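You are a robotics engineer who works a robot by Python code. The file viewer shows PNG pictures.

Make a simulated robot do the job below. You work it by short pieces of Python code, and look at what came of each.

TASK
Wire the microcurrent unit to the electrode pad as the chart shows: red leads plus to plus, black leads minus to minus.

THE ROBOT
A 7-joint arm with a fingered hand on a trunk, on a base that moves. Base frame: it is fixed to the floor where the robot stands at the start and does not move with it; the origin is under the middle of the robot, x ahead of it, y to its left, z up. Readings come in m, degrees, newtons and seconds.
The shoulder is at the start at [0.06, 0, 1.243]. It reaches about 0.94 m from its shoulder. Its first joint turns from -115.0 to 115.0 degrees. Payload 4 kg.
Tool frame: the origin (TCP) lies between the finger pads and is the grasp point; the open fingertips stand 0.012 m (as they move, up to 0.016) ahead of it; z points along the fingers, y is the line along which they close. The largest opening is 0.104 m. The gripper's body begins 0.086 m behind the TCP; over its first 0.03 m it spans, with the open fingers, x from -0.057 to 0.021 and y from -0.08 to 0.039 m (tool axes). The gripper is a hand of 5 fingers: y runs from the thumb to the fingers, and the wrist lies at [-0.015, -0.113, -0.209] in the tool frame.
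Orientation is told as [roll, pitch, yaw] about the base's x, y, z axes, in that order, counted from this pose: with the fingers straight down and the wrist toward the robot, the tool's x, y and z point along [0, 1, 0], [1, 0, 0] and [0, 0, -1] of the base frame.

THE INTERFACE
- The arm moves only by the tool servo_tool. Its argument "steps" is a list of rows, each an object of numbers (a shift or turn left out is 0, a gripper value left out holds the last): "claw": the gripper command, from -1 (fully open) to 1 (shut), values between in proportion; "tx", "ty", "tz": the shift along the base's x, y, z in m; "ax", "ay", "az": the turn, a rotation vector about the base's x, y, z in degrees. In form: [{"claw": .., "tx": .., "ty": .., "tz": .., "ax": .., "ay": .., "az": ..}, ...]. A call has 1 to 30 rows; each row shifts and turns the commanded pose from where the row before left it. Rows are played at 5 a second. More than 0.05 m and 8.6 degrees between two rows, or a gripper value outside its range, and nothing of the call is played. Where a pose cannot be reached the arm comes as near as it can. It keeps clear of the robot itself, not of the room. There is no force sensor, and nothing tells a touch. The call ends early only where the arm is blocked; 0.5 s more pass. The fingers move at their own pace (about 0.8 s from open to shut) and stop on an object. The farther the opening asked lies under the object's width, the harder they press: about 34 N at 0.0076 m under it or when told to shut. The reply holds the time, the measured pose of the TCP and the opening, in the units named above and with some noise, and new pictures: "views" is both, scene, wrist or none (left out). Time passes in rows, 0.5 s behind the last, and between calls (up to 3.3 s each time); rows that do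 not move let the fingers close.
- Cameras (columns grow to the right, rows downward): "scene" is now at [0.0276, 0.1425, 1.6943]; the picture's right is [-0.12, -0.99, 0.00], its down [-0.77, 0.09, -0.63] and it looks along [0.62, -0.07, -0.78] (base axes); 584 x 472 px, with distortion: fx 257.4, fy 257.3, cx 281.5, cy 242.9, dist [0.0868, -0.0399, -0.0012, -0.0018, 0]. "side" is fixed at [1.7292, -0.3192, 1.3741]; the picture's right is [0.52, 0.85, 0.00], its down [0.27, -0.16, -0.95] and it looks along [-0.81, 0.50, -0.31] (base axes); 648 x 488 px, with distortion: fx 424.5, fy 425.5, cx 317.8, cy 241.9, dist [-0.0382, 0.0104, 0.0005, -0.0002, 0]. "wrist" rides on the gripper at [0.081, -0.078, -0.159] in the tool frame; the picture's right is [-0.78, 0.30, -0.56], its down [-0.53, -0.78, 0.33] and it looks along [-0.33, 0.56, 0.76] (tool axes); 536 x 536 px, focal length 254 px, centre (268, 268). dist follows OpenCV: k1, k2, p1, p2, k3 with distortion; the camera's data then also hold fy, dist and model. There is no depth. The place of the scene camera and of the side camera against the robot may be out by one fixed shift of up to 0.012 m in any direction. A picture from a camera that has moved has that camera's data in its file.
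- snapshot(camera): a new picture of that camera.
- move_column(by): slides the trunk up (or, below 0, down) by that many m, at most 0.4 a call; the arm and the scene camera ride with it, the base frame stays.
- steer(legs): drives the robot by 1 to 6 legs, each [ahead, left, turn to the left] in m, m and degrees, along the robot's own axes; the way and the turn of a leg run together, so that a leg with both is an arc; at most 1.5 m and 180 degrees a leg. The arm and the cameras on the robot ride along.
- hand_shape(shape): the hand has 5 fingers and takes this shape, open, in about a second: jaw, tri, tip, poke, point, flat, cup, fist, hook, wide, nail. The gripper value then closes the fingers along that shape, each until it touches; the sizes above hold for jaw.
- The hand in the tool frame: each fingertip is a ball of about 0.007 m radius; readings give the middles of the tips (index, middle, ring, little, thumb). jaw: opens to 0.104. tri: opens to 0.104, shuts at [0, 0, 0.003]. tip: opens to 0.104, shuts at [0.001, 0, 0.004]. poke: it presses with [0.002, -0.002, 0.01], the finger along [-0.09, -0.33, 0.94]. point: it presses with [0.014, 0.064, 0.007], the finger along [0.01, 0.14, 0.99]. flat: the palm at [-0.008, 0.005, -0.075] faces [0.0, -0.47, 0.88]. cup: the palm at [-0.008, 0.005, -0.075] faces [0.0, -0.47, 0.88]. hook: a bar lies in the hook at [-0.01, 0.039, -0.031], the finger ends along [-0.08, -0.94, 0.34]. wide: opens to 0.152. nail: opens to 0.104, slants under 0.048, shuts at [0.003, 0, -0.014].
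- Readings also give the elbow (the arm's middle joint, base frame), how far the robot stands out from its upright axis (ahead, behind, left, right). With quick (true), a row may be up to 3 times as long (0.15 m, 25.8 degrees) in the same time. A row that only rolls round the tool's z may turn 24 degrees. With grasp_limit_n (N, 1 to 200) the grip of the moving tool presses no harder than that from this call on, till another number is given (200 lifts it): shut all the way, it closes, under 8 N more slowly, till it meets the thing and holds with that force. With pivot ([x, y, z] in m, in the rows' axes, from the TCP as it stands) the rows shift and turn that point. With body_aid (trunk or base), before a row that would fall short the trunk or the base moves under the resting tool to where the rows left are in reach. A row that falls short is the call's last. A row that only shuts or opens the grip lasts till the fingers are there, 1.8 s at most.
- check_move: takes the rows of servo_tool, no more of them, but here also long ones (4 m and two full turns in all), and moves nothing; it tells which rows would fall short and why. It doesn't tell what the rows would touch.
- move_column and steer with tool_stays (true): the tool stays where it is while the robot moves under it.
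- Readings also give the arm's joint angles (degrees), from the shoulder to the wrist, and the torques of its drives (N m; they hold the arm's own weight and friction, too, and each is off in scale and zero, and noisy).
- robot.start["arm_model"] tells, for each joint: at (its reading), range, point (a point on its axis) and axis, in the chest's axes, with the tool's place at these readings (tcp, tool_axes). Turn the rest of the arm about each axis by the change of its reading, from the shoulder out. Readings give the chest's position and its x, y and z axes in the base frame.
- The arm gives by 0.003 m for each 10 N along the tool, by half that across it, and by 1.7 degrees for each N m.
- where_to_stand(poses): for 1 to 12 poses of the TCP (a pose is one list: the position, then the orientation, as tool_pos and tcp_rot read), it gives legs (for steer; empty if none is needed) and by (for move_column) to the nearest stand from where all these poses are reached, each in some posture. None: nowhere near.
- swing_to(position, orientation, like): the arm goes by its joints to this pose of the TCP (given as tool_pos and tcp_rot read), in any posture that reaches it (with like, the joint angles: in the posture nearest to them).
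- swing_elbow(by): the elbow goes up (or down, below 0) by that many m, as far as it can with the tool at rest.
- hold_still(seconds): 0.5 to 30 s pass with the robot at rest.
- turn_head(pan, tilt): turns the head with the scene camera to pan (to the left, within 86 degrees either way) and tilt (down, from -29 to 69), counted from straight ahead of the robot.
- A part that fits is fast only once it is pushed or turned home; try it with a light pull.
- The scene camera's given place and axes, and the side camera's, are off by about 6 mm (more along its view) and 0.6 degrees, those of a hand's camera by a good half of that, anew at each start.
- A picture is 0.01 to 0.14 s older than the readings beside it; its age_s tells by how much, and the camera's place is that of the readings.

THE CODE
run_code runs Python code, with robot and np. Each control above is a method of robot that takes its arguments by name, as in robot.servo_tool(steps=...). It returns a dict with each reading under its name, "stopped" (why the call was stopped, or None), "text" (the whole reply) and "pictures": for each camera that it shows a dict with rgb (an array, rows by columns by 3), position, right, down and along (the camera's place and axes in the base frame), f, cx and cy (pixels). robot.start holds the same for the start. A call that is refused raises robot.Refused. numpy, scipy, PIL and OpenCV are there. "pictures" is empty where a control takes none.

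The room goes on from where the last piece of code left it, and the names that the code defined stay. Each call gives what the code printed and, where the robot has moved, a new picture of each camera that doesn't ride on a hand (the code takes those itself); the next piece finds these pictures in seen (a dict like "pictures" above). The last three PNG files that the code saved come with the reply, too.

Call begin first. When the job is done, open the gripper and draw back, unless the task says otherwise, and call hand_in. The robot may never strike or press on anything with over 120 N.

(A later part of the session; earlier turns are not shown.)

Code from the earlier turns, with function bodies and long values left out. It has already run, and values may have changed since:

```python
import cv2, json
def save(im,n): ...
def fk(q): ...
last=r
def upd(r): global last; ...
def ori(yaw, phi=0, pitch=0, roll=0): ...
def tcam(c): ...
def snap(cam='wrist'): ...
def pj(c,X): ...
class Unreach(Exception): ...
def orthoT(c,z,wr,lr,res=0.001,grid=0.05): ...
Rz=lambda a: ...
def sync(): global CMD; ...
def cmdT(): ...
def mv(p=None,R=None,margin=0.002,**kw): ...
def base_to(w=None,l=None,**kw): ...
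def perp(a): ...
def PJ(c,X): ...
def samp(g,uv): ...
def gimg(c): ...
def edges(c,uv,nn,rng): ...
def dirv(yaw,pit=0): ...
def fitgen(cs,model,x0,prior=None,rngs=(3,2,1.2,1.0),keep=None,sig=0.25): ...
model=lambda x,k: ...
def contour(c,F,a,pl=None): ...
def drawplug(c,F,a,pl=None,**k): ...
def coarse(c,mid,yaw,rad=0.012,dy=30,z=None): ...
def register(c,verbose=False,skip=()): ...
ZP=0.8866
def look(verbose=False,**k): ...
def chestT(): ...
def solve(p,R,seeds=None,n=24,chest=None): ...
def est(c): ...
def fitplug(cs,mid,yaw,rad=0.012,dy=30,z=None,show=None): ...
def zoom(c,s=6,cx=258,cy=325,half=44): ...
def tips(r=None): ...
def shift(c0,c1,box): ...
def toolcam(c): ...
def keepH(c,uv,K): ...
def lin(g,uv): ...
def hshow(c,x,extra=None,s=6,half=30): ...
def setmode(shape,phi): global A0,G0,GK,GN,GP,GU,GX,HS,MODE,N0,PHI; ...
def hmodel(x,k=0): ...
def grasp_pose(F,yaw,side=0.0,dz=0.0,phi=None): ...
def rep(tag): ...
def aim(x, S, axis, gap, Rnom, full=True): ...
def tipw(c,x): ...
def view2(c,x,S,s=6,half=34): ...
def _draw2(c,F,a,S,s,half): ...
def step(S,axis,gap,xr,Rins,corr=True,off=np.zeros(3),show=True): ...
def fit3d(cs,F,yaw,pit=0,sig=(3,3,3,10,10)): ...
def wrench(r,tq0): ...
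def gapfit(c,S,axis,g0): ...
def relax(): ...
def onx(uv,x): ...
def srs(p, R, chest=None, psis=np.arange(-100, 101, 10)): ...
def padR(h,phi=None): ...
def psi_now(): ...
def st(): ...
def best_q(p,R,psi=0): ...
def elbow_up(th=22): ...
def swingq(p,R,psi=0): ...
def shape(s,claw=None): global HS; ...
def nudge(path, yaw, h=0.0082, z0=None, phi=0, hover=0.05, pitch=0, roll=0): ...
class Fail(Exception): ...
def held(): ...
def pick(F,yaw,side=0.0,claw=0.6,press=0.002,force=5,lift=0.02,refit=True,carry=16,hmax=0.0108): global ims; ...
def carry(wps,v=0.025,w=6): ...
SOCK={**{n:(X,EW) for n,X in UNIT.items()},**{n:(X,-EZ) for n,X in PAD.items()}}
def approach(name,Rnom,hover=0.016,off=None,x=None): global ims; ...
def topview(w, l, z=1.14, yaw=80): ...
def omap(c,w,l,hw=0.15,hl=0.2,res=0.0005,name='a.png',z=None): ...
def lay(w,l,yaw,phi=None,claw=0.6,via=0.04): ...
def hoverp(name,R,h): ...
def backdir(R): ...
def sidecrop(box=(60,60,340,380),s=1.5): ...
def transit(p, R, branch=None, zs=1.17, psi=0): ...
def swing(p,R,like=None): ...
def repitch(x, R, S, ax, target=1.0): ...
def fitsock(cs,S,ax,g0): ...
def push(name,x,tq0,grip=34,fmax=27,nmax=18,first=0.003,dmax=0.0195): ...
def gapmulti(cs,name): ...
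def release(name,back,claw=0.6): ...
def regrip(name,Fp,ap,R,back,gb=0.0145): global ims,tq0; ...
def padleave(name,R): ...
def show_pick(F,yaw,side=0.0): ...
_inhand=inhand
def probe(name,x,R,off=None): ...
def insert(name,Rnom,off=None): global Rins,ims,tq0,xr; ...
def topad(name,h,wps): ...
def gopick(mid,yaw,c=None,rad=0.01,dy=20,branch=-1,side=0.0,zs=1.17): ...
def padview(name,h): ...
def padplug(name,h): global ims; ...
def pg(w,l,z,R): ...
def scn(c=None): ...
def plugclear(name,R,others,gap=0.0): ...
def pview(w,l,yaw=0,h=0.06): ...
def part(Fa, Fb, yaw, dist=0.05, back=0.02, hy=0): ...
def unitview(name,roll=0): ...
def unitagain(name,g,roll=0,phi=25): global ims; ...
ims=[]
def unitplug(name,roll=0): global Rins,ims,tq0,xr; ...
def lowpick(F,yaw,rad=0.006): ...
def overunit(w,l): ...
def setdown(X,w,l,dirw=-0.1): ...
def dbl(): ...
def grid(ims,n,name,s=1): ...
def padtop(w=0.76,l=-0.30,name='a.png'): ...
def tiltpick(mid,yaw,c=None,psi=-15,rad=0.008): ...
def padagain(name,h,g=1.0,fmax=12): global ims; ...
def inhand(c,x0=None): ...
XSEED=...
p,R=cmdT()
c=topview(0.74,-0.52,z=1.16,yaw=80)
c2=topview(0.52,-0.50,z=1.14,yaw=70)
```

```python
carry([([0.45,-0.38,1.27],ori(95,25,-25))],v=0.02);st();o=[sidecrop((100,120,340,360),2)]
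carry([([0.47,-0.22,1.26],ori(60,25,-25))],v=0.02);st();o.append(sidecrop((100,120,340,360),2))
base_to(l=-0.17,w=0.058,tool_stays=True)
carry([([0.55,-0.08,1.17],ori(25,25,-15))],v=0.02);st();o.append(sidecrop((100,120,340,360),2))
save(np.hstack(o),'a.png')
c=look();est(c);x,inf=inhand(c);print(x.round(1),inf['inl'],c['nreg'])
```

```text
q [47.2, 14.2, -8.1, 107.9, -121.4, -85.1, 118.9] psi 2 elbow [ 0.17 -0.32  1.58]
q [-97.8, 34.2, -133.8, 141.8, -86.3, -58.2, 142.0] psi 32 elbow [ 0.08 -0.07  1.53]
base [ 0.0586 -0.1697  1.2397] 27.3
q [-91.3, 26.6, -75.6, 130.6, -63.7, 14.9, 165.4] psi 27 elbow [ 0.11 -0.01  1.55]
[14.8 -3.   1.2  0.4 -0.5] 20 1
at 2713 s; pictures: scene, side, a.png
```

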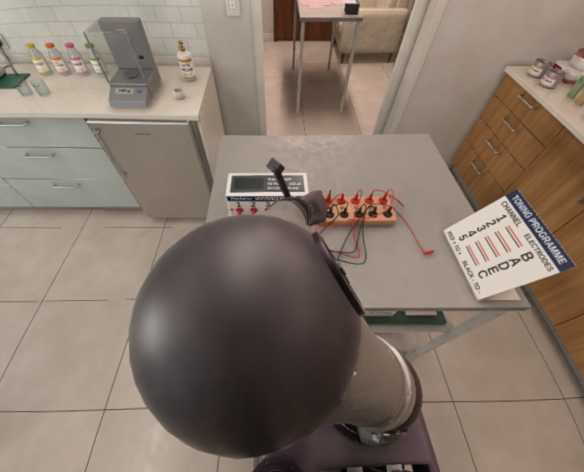

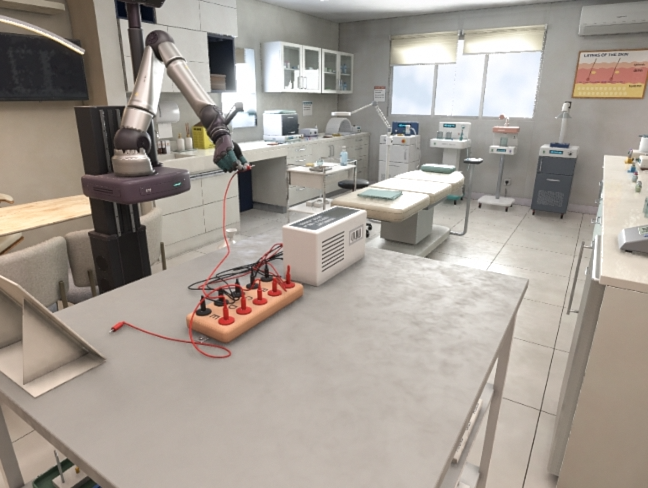

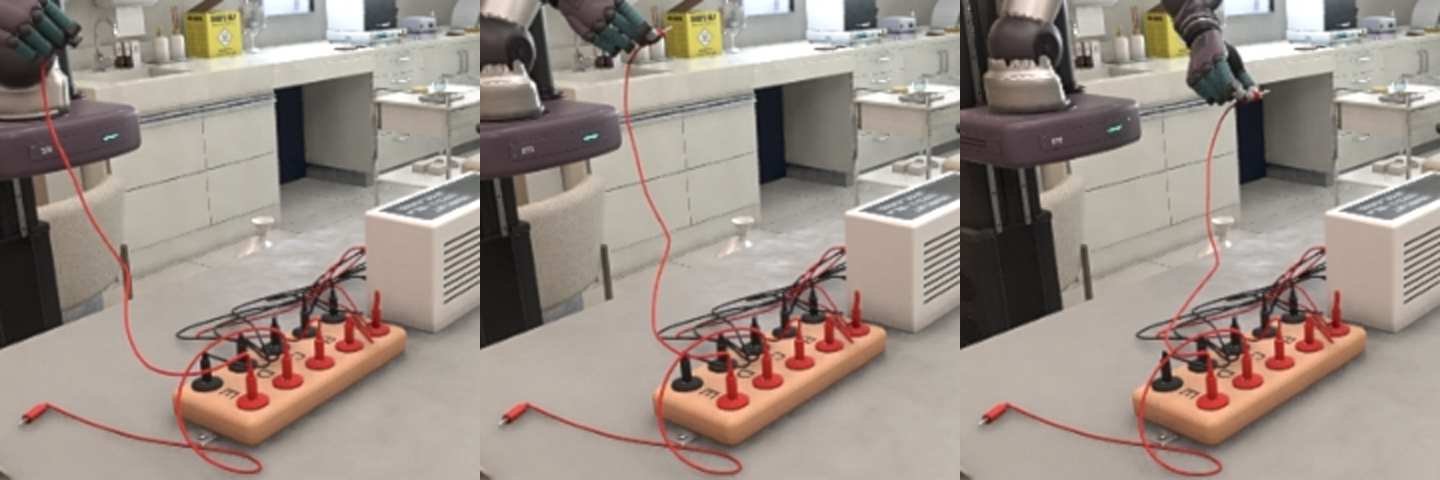

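```python
upd(robot.swing_elbow(by=0.3));sync();st()
S,ax=SOCK['4+'];R=ori(0,25,0,0);pc,Rc_=chestT()
for l_ in(-0.17,-0.05,0.1):
    print(l_,[(o[0],o[1].round().tolist(),round(o[3])) for o in srs(S-0.0145*ax-R@G0,R,chest=(np.array([0.058,l_,pc[2]]),Rc_),psis=[-15,0,15]) if o[1][5]>0 and o[1][1]>0])
s1=tcam(snap('scene')[0])
save(np.hstack([cv2.resize(s1['rgb'][160:280,310:450],None,fx=5,fy=5,interpolation=cv2.INTER_CUBIC),sidecrop((160,245,280,365),5)]),'a.png')
```

```text
q [-89.0, 23.3, -71.9, 130.5, -69.7, 18.1, 170.0] psi 23 elbow [ 0.12 -0.03  1.56]
-0.17 [(-15, [-14.0, 64.0, 16.0, 76.0, -71.0, 64.0, 169.0], 3), (0, [-24.0, 62.0, 0.0, 76.0, -57.0, 55.0, 165.0], 7), (15, [-34.0, 64.0, -16.0, 76.0, -40.0, 48.0, 157.0], 15)]
-0.05 [(-15, [0.0, 60.0, 17.0, 86.0, -81.0, 56.0, 170.0], 2), (0, [-12.0, 58.0, 0.0, 86.0, -68.0, 46.0, 167.0], 5), (15, [-23.0, 60.0, -17.0, 86.0, -51.0, 37.0, 159.0], 13)]
0.1 [(-15, [18.0, 58.0, 17.0, 90.0, -93.0, 46.0, 166.0], 6), (0, [6.0, 57.0, 0.0, 90.0, -81.0, 36.0, 165.0], 7), (15, [-7.0, 58.0, -17.0, 90.0, -66.0, 26.0, 160.0], 12)]
at 2715 s; pictures: scene, side, a.png
```

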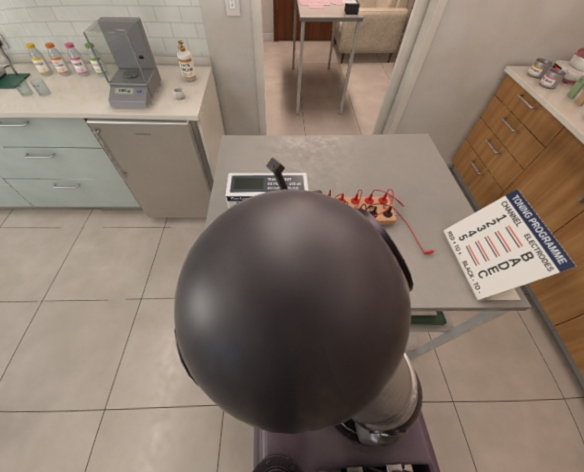

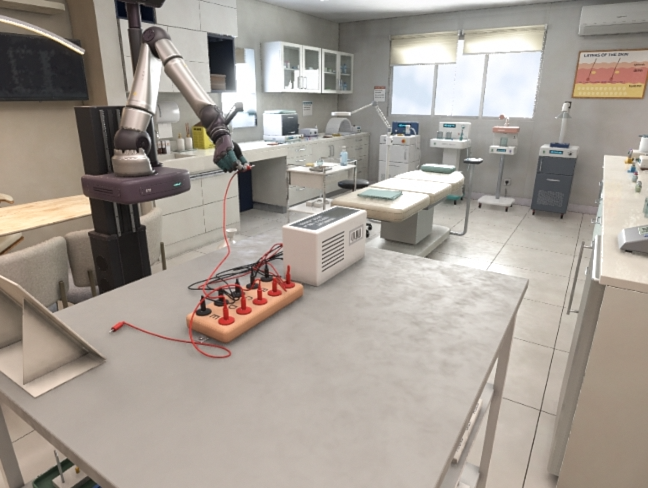

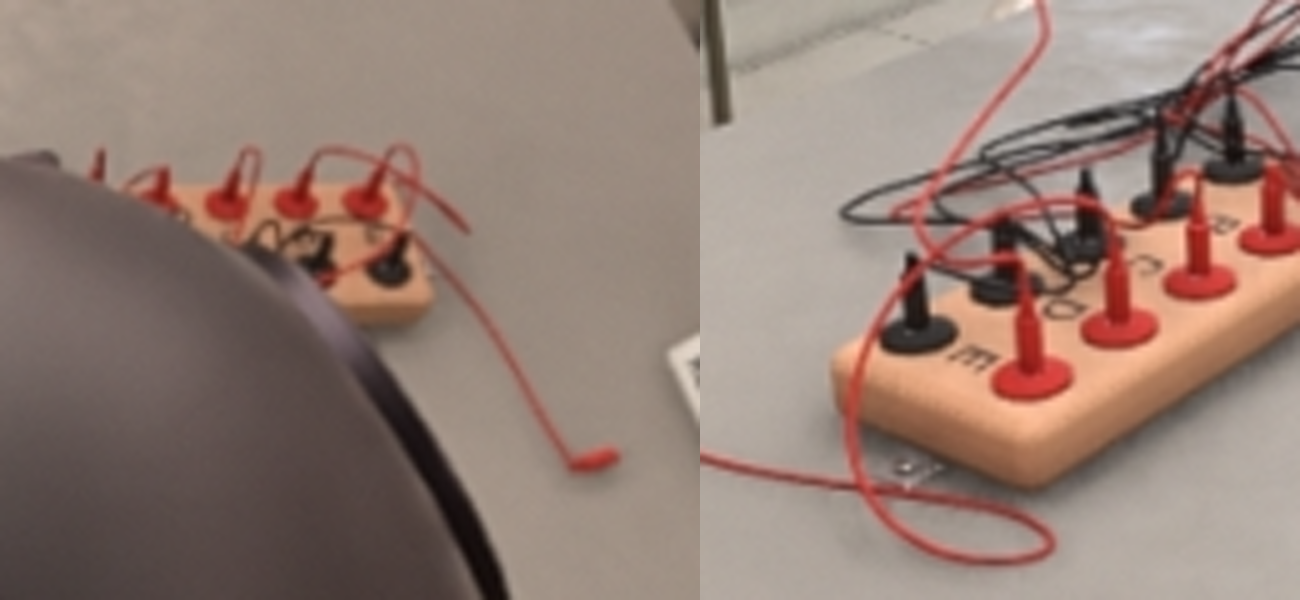

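```python
p,R=cmdT()
try: mv([0.58,-0.15,1.17],R,v=0.02)
except Unreach as e: print(str(e)[:150])
st();q=np.array(last['joint angles']);p,R=cmdT()
q2=q.copy();q2[4]=(q[4]+360)%360-180;q2[5]=-q[5];q2[6]=(q[6]+360)%360-180;print(q2)
# how far would the tool stray on the joint-space line
dev=[np.linalg.norm(fk(q+(q2-q)*t)[0]-fk(q)[0]) for t in np.linspace(0,1,11)];print(np.round(dev,3))
```

```text
q [-77.6, 32.7, -80.2, 129.4, -66.9, -2.1, 161.5] psi 34 elbow [0.15 0.02 1.53]
[-77.6  32.7 -80.2 129.4 113.1   2.1 -18.5]
[0.    0.003 0.005 0.007 0.008 0.009 0.008 0.007 0.005 0.003 0.   ]
at 2716 s; pictures: scene, side
```

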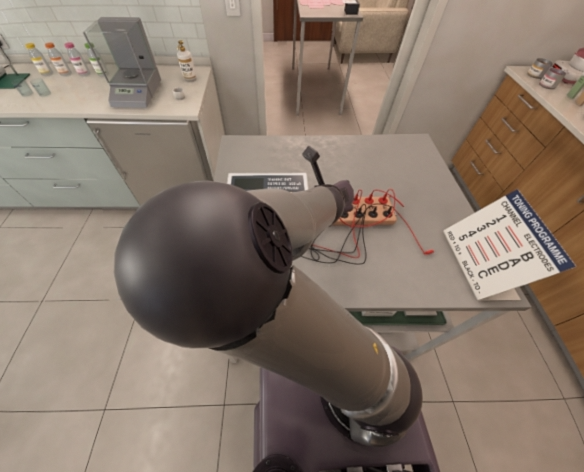

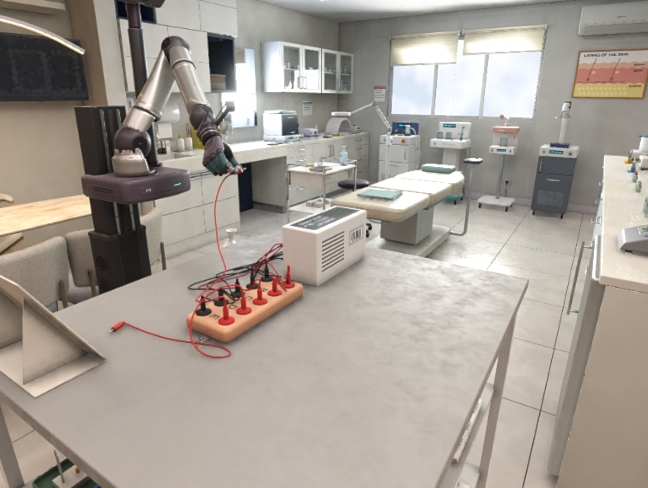

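```python
qb=best_q(p,R,0);dev=[np.linalg.norm(fk(q+(qb-q)*t)[0]-fk(q)[0]) for t in np.linspace(0,1,11)];print(qb.round(),np.round(dev,3))
if max(dev)<0.09: swing(p,R,qb)
else: swing(p,R,q2);elbow_up(10)
st();print(held())
carry([([0.60,-0.08,1.09],ori(10,25,-5)),([0.635,-0.045,1.02],ori(0,25))],v=0.015);elbow_up(15);st()
c=look();est(c);x,inf=inhand(c);print(x.round(1),inf['inl'],c['nreg']);save(c['rgb'],'a.png');save(sidecrop((160,200,320,360),4),'b.png')
```

```text
[-10.   9.   0. 129.  82. -29.  -2.] [0.    0.029 0.05  0.062 0.066 0.064 0.058 0.048 0.035 0.019 0.002]
q [-11.5, 9.4, -1.8, 129.3, 81.4, -28.1, -1.7] psi 0 elbow [ 0.17 -0.16  1.58]
True
q [-21.0, 47.6, 9.2, 94.1, 117.5, -60.4, -8.3] psi -7 elbow [ 0.36 -0.07  1.48]
[15.3 -3.2  1.6 -1.2 -7.9] 17 1
at 2725 s; pictures: scene, side, a.png, b.png
```

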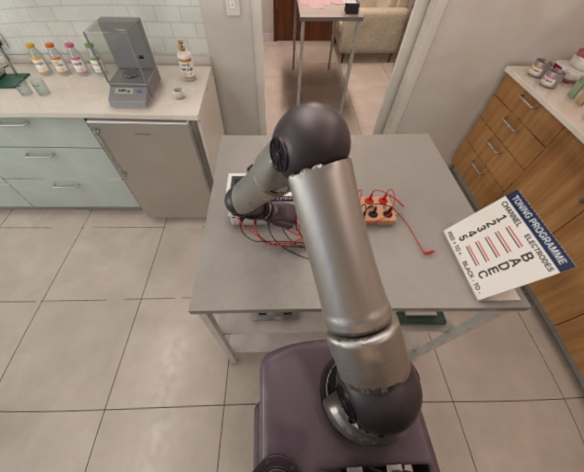

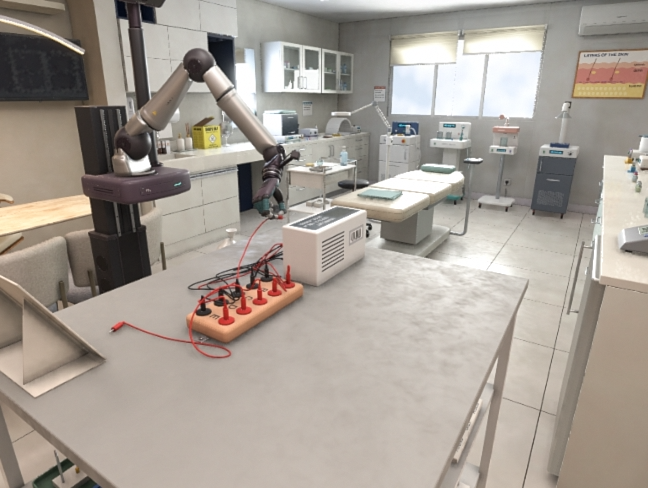

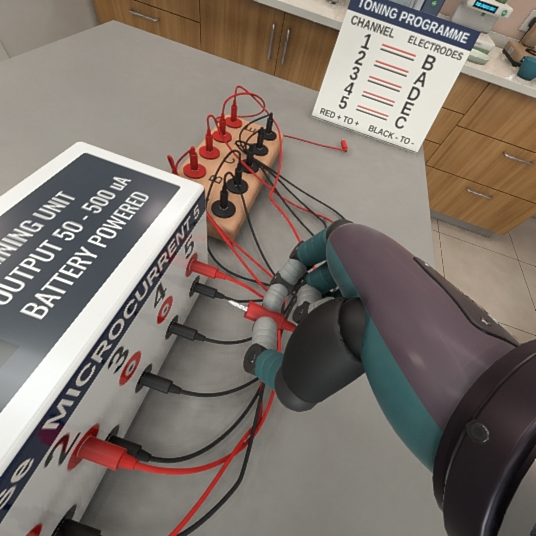

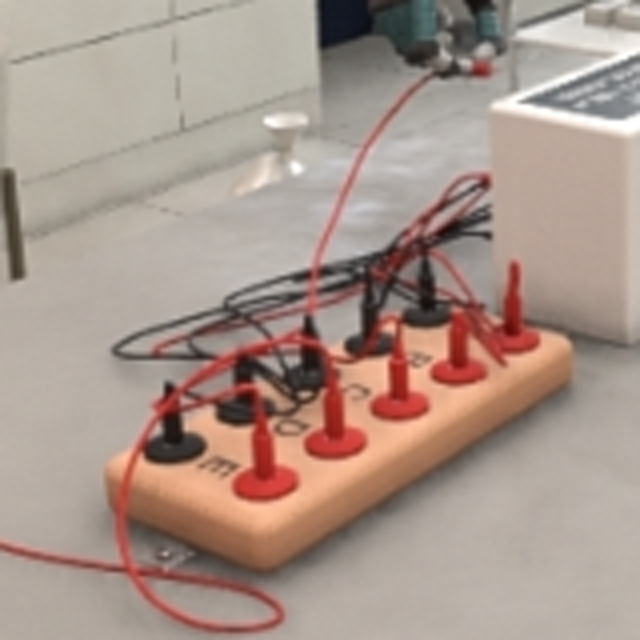

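```python
print(unitplug('4+',0));st()
```

```text
4+ x [15.5 -3.3  1.4 -0.4 -6.4] aim err [-1.5 -0.1  1. ] -> tip [2.7 2.3 2.8] dx [-0.3 -0.1  0.2 -1.6 -5.4] 20 F [ 0.2 -0.7  1.1] reg 0
push 6.2/8(1.0) 9.1/11(0.3) 10.6/12(0.3) 11.0/15(0.4) 12.1/16(0.7) F [16. -4. -3.]
4+ gap 8.1 tilt -7.1 -15.7 [(np.float64(0.5), 24), (np.float64(8.1), 32), (np.float64(7.6), 30)]
[18.6 -1.8  1.3  1.6 -4.4] 19 [  3.3   8.5 -13.4] [  2.4 -10.6 -16.4]
push 8.1/4(0.7) 9.5/9(0.7) 9.3/11(0.7) 10.3/13(1.3) 10.8/15(1.3) 12.3/18(0.1) 13.7/19(0.6) 14.6/22(1.3) 16.3/24(1.8) 16.8/27(1.7) F [27. -3. -9.]
4+ gap 3.3 tilt 1.1 3.3 [(np.float64(0.4), 28), (np.float64(3.3), 30), (np.float64(57.9), 8)]
(False, np.float64(3.277969381549612))
q [-20.1, 54.0, 8.5, 86.3, 116.8, -59.8, -10.4] psi -7 elbow [ 0.38 -0.06  1.45]
at 2764 s; pictures: scene, side, a.png
```

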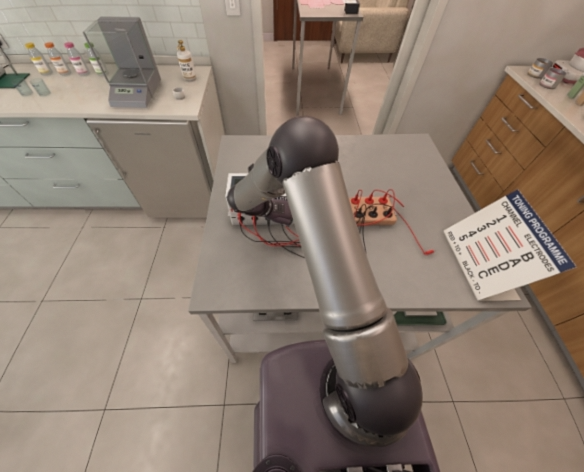

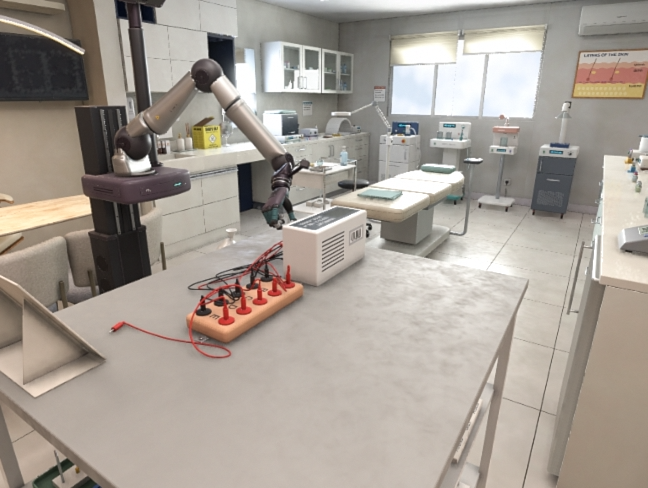

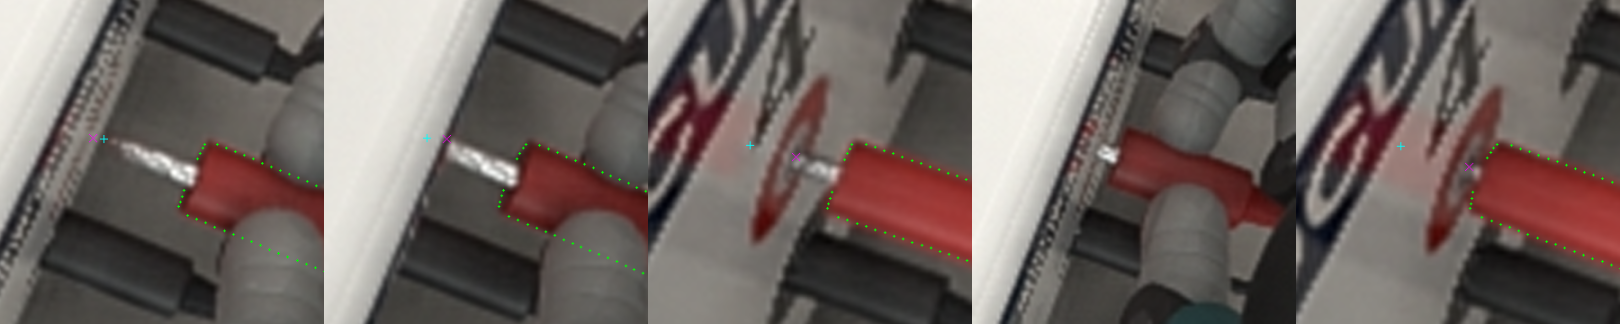

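```python
print(unitagain('4+',3.5));st()
```

```text
[14.9  0.1  1.1 -0.9  0.7] 24 [  4.3   9.  -13. ] [  1.5 -12.1 -16.4]
push 13.6/6(0.4) 15.5/10(0.7) 17.1/9(0.7) 18.4/13(0.7) 18.5/16(0.8) F [16.  3. -1.]
4+ gap 0.4 tilt 0.6 1.9 [(np.float64(0.4), 31), (np.float64(42.6), 7), (np.float64(-45.0), 2)]
(False, np.float64(0.41144723327344784))
q [-19.6, 53.9, 8.9, 86.3, 116.7, -59.7, -11.0] psi -7 elbow [ 0.38 -0.06  1.44]
at 2778 s; pictures: scene, side, a.png
```

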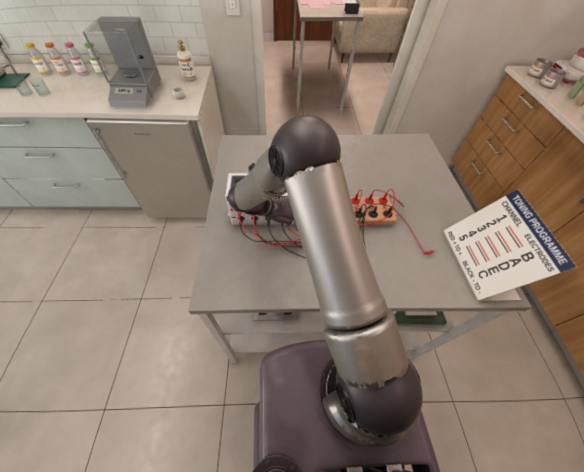

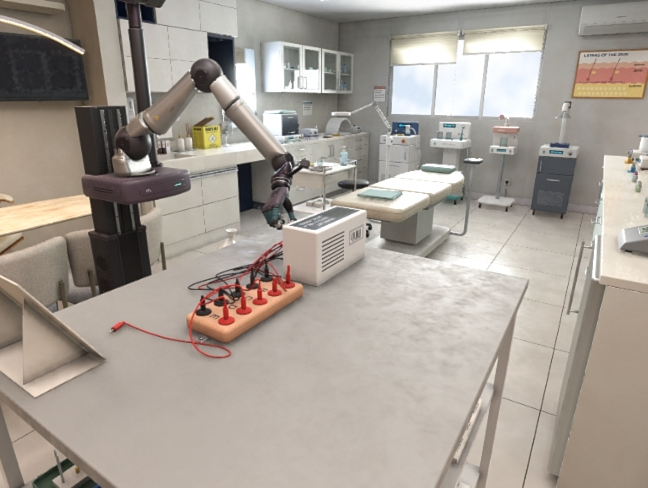

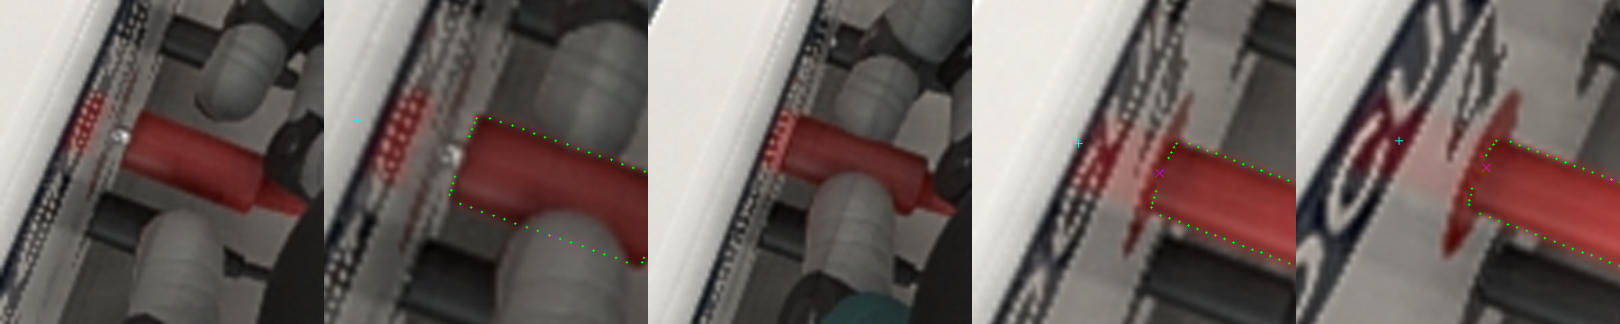

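```python
p,R=cmdT();mv(p+[-0.04,0,0.17],R)
base_to(l=-0.30,w=0.058)
pp=np.array([0.68,-0.45,1.18]);R=ori(70,0);swing(pp,R,best_q(pp,R,0));st()
c=topview(0.72,-0.48,z=1.16,yaw=80);save(orthoT(c,ZP,(0.5,0.96),(-0.68,-0.26),0.0005,0.05),'a.png');st()
save(sidecrop((100,250,260,370),6),'b.png');cR1=c
```

```text
base [ 0.0574 -0.2996  1.2393] 27.0
q [16.6, 26.8, -1.2, 90.7, -5.1, 25.5, 8.3] psi 1 elbow [ 0.27 -0.34  1.55]
q [33.6, 36.2, 12.8, 80.2, 1.9, 28.1, -15.1] psi -8 elbow [ 0.29 -0.41  1.52]
at 2788 s; pictures: scene, side, a.png, b.png
```

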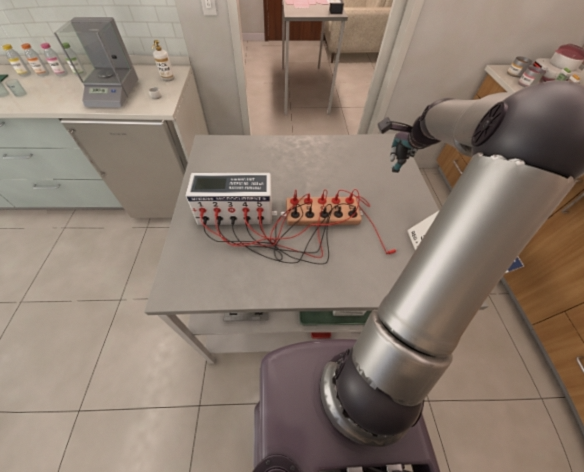

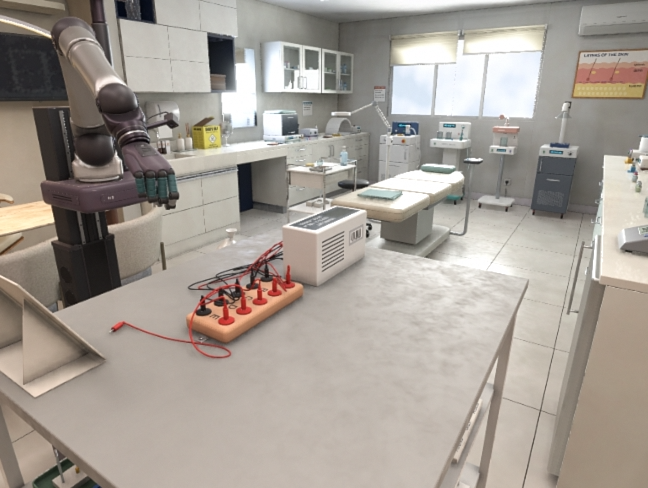

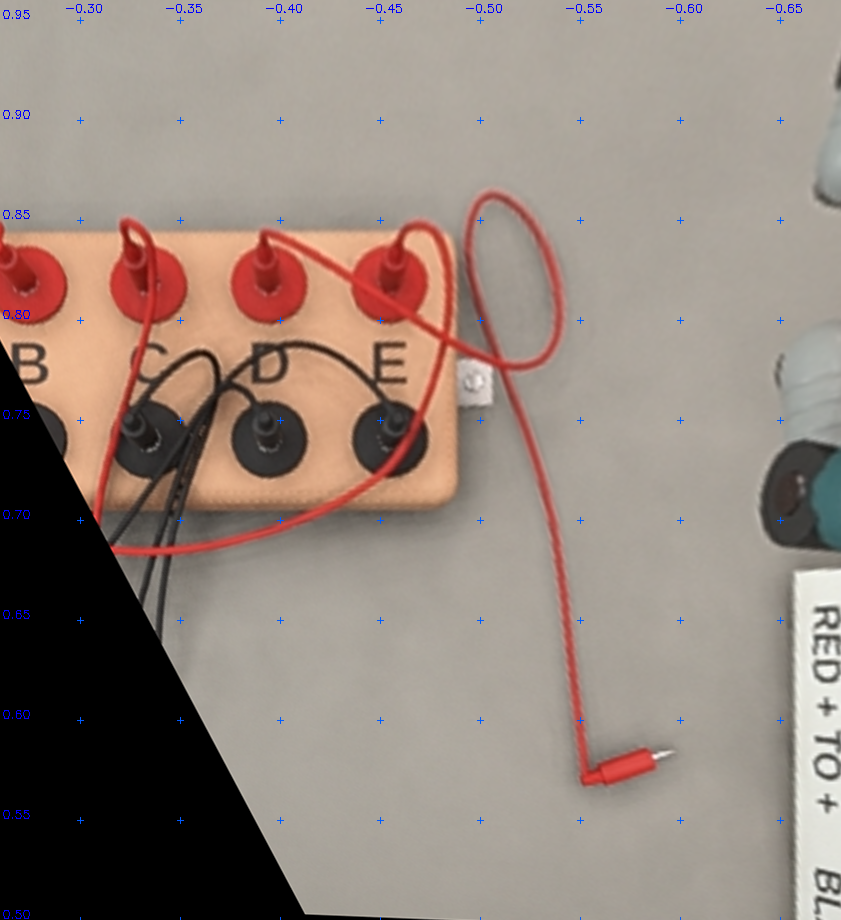

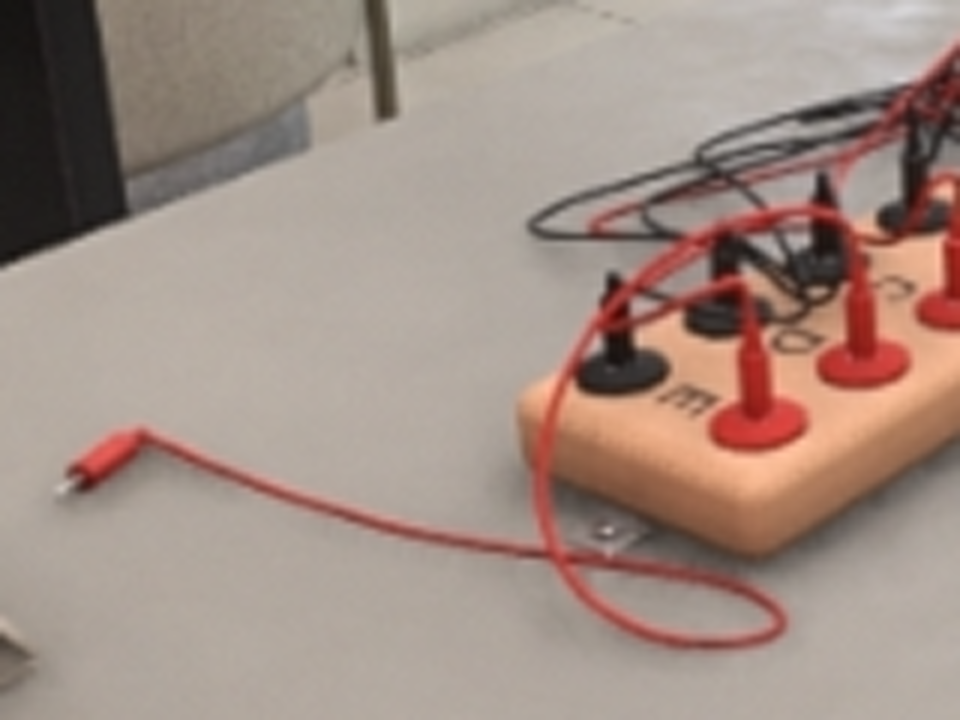

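```python
x=tiltpick((0.578,-0.573),-72,cR1,psi=-10);st();grid(ims,3,'b.png')
carry([([0.58,-0.56,1.0],ori(-65,25,-5)),([0.59,-0.53,1.18],ori(-45,25,-25))],v=0.02);o=[sidecrop((100,120,340,360),2)]
carry([([0.58,-0.48,1.32],ori(-30,25,-35))],v=0.015);o.append(sidecrop((100,120,340,360),2))
carry([([0.57,-0.43,1.41],ori(-20,25,-40))],v=0.01);o.append(sidecrop((100,120,340,360),2));st()
save(np.hstack(o),'a.png')
```

```text
plug [ 0.5809 -0.5847  0.8866] yaw -71.5 score 0.82 44 44 med 0.10
(0.0088, 'table', 2) (0.0888, 'table', 2)
[([22.0, 75.0, 10.0, 67.0, 129.0, -72.0, 6.0], 35)]
q [22.3, 62.6, 12.8, 77.4, 130.3, -75.9, 6.1] psi -12 elbow [ 0.4  -0.41  1.4 ]
plug [ 0.5832 -0.5843  0.8866] yaw -71.1 score 0.74 41 41 med 0.10
refit [-0.3 -1.2] -0.8 30; tips 7.3 mm up; inhand [13.8 -2.2  1.1 -8.7 -2.3] 22 [  4.    9.8 -13.6] [  2.2 -13.6 -15.7]
q [23.6, 72.8, 11.7, 68.5, 127.6, -73.6, 5.0] psi -12 elbow [ 0.43 -0.42  1.34]
q [9.0, -3.9, 14.3, 111.1, 104.9, -62.9, -6.0] psi 1 elbow [ 0.09 -0.3   1.59]
at 2813 s; pictures: scene, side, b.png, a.png
```

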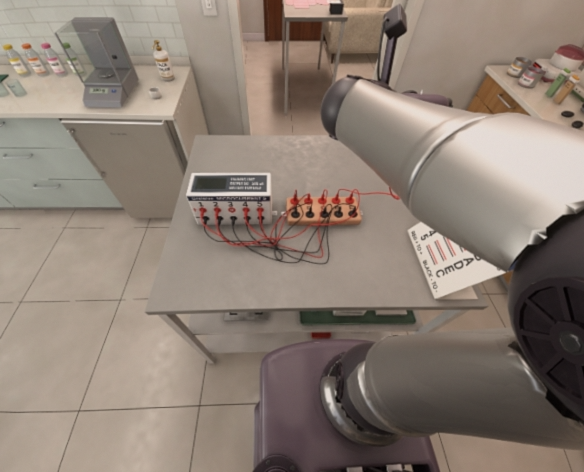

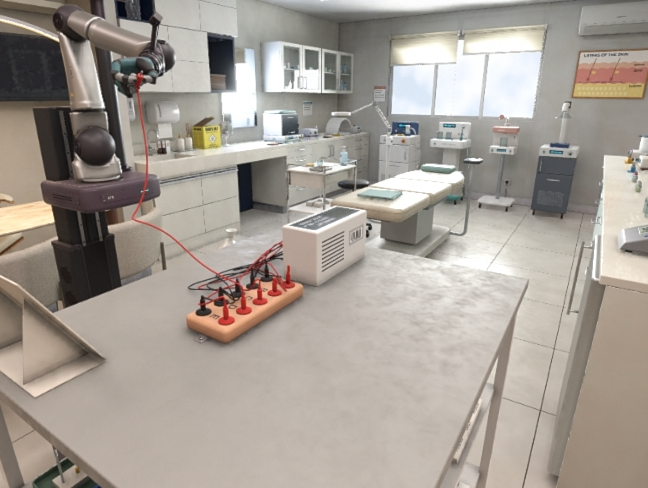

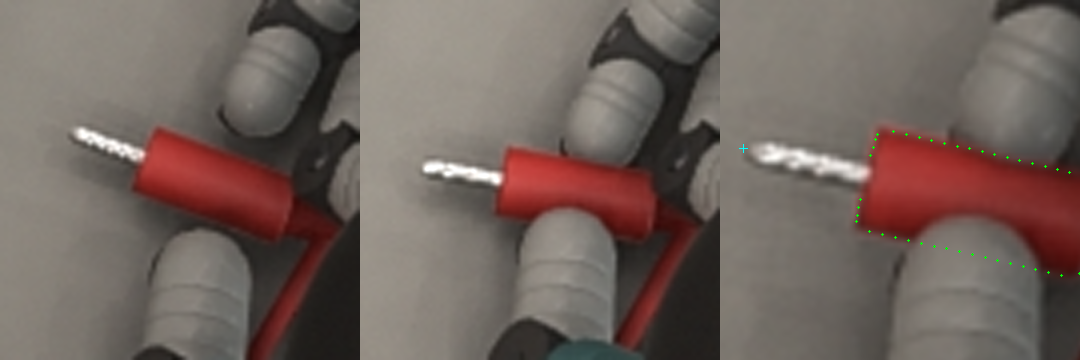

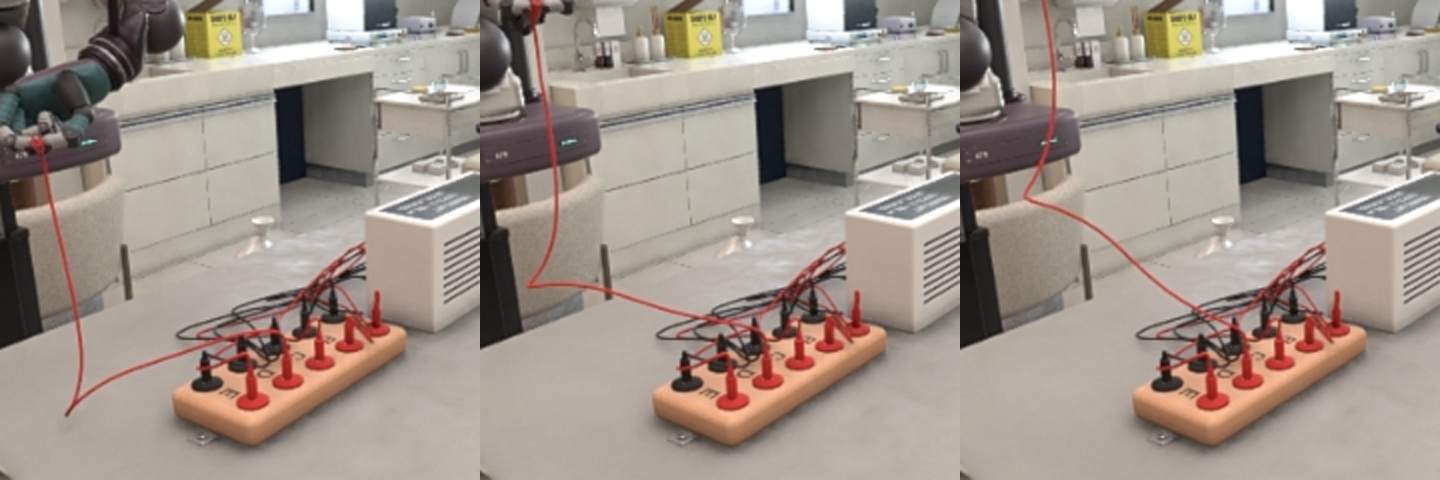

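```python
carry([([0.60,-0.22,1.38],ori(-15,25,-35))],v=0.018);o=[sidecrop((120,120,360,360),2)]
base_to(l=-0.13,w=0.058,tool_stays=True)
carry([([0.61,-0.07,1.25],ori(-8,25,-25))],v=0.018);o.append(sidecrop((120,120,360,360),2))
carry([([0.62,0.0,1.11],ori(0,25,-10)),([0.635,0.009,1.03],ori(0,25))],v=0.015);o.append(sidecrop((120,120,360,360),2));elbow_up(15);st()
save(np.hstack(o),'b.png')
c=look();est(c);x,inf=inhand(c);print(x.round(1),inf['inl'],c['nreg']);save(c['rgb'],'a.png');save(hshow(c,x),'c.png')
```

```text
base [ 0.0566 -0.1317  1.2403] 27.1
q [-27.4, 46.7, 2.9, 92.4, 123.6, -59.1, -11.9] psi -2 elbow [ 0.34 -0.01  1.48]
[14.1 -2.6  1.6 -5.4  2.8] 16 0
at 2830 s; pictures: scene, side, b.png, a.png, c.png
```

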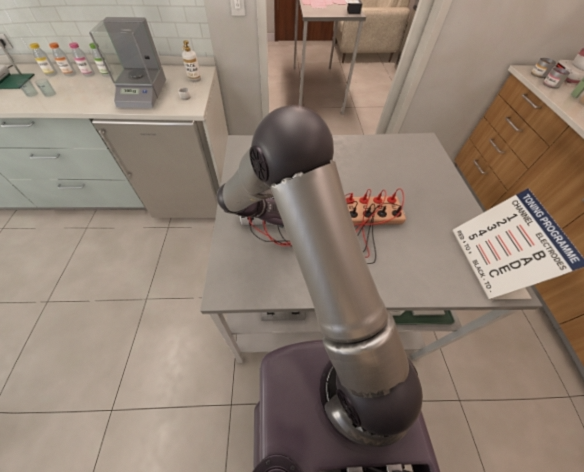

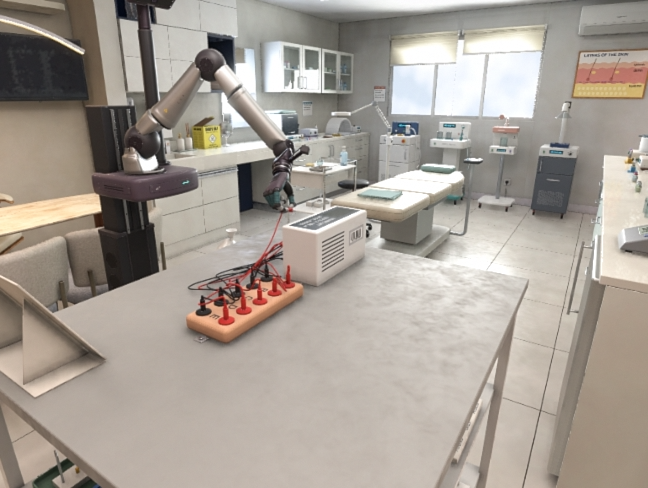

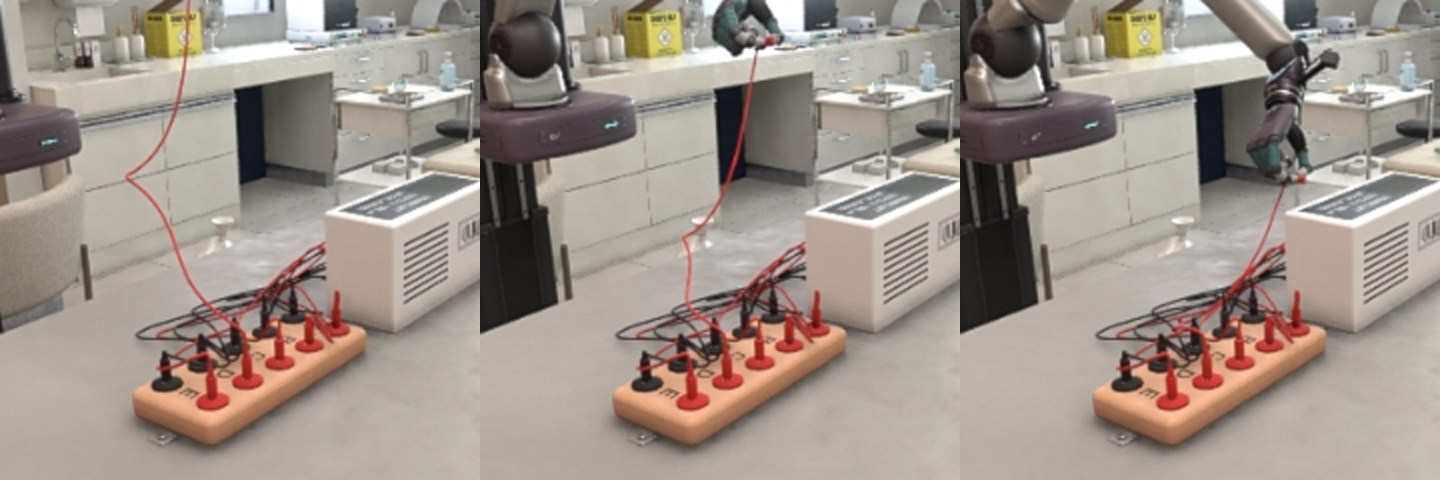

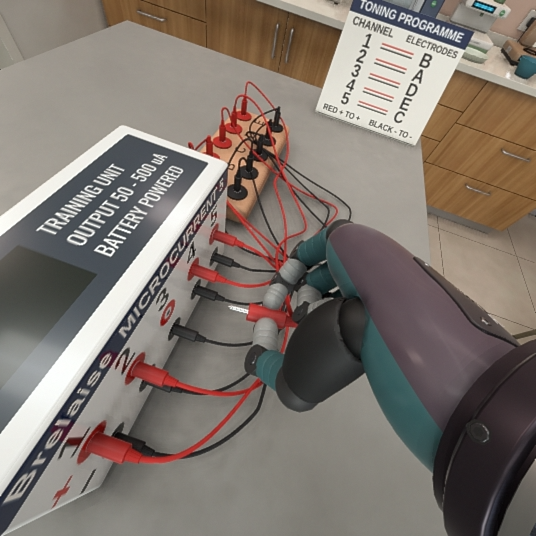

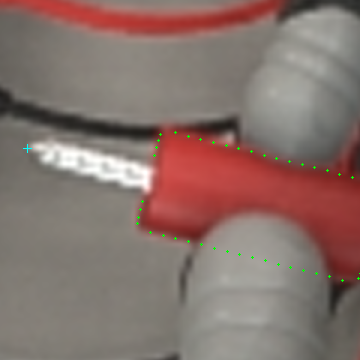

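```python
for roll in(4,7,10):
    p,R=aim(x,SOCK['3+'][0],SOCK['3+'][1],0.0,ori(0,25,0,roll));print(roll,plugclear('3+',R,['2+','4+']))
print(unitplug('3+',7));st()
```

```text
4 (['2+ 1(2)', '4+ 9(6)'], (0.0066, 'unit', 2))
7 (['2+ 3(2)', '4+ 7(7)'], (0.0066, 'unit', 2))
10 (['2+ 5(2)', '4+ 4(7)'], (0.0066, 'unit', 2))
3+ x [14.7 -2.4  1.4 -0.9  2.7] aim err [-1.9  0.8 -0.1] -> tip [3.3 1.  0.5] dx [-0.9 -0.3  0.1  0.1 -1.9] 19 F [ 2.4  0.9 -0.6] reg 0
push 9.1/5(2.5) 10.3/11(1.5) 11.1/12(1.2) 12.6/14(1.1) 13.1/16(1.0) 14.1/18(0.8) F [18. -5. -7.]
3+ gap 4.0 tilt 1.0 3.4 [(np.float64(-0.1), 21), (np.float64(4.0), 25), (np.float64(-4568.4), 0)]
[16.4  0.5  1.1  0.8 -1.3] 24 [  3.3   9.8 -14.3] [  2.7 -11.1 -16.2]
push 10.3/8(0.8) 14.3/6(0.8)* 16.1/10(0.3) F [10.  2. -0.]
3+ gap -1.9 tilt -1.7 -5.4 [(np.float64(-1.9), 26), (np.float64(380.5), 0), (np.float64(-2763.2), 0)]
(True, np.float64(-1.8744322583492288))
q [-22.3, 51.8, 4.2, 87.2, 124.3, -51.7, -13.3] psi -3 elbow [ 0.37 -0.02  1.46]
at 2862 s; pictures: scene, side, a.png
```

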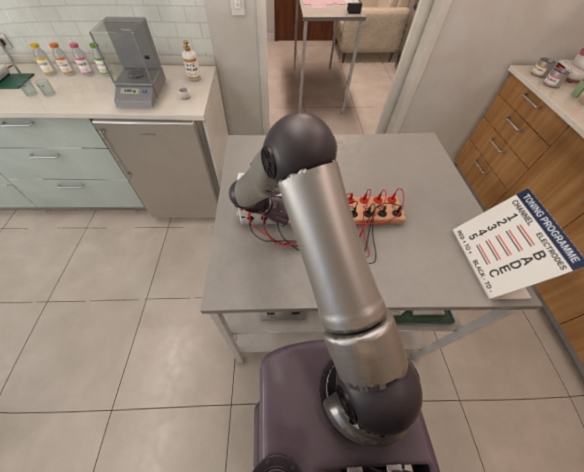

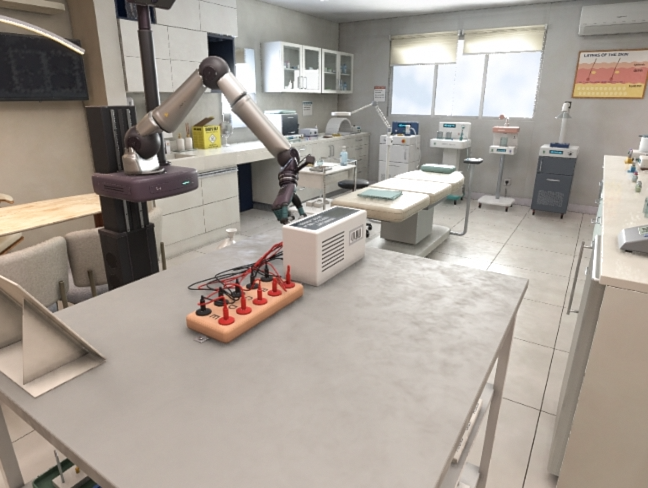

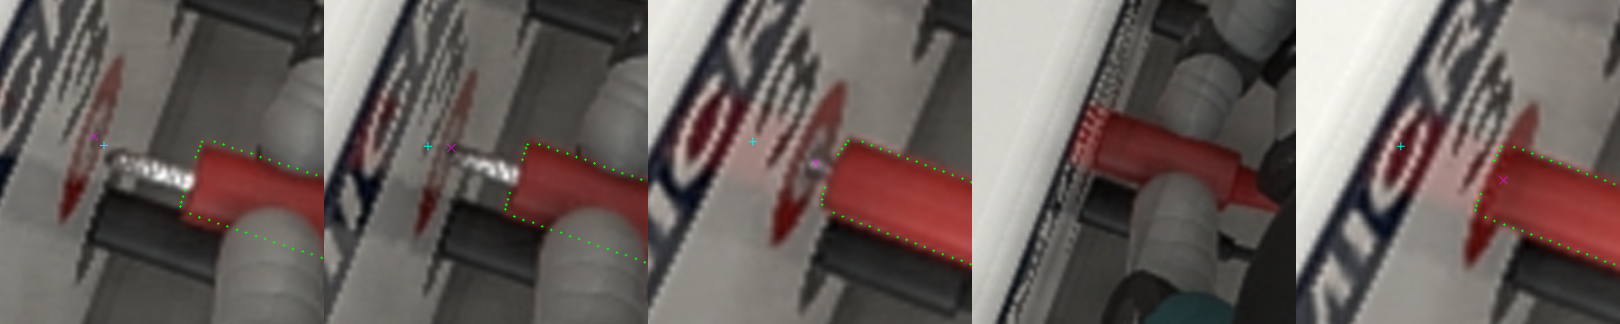

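```python
p,R=cmdT();mv(p+[-0.01,0,0.04],R)
R=ori(0,25);views=[]
for l_ in(0.10,0.04,-0.02,-0.08):
    mv([0.665,l_,1.045],R,settle=2);c=look();est(c);views.append(c)
o=[]
for sgn in '+-':
    for k in range(1,6):
        n='%d%s'%(k,sgn);S,ax=SOCK[n]
        c=min(views,key=lambda c:abs(c['p'][1]-S[1]-0.025))
        res=[fitsock([c],S,ax,g) for g in(0.0005,0.005)];best=max(res,key=lambda r:r[1]['inl']-(50 if abs(r[0][0])>15 else 0))
        print(n,[(round(float(r[0][0]),1),r[1]['inl']) for r in res])
        u=pj(c,S-0.008*ax)[0];im=cv2.getRectSubPix(c['rgb'],(56,56),(float(u[0]),float(u[1])));im=cv2.resize(im,None,fx=5.5,fy=5.5,interpolation=cv2.INTER_CUBIC);cv2.putText(im,n,(5,25),0,0.9,(0,255,0),2);o.append(im)
save(np.vstack([np.hstack(o[:5]),np.hstack(o[5:])]),'a.png')
```

```text
1+ [(6.1, 25), (-241.3, 0)]
2+ [(-2.1, 29), (-3431.6, 0)]
3+ [(-2.3, 28), (-5796.5, 0)]
4+ [(-2.2, 33), (15499.4, 0)]
5+ [(-1.8, 36), (-143.7, 13)]
1- [(-0.4, 15), (-2519.5, 0)]
2- [(-1.5, 40), (301.8, 0)]
3- [(-1.0, 40), (-116.7, 0)]
4- [(-1.9, 39), (129.9, 0)]
5- [(-1.2, 40), (137.4, 0)]
at 2867 s; pictures: scene, side, a.png
```

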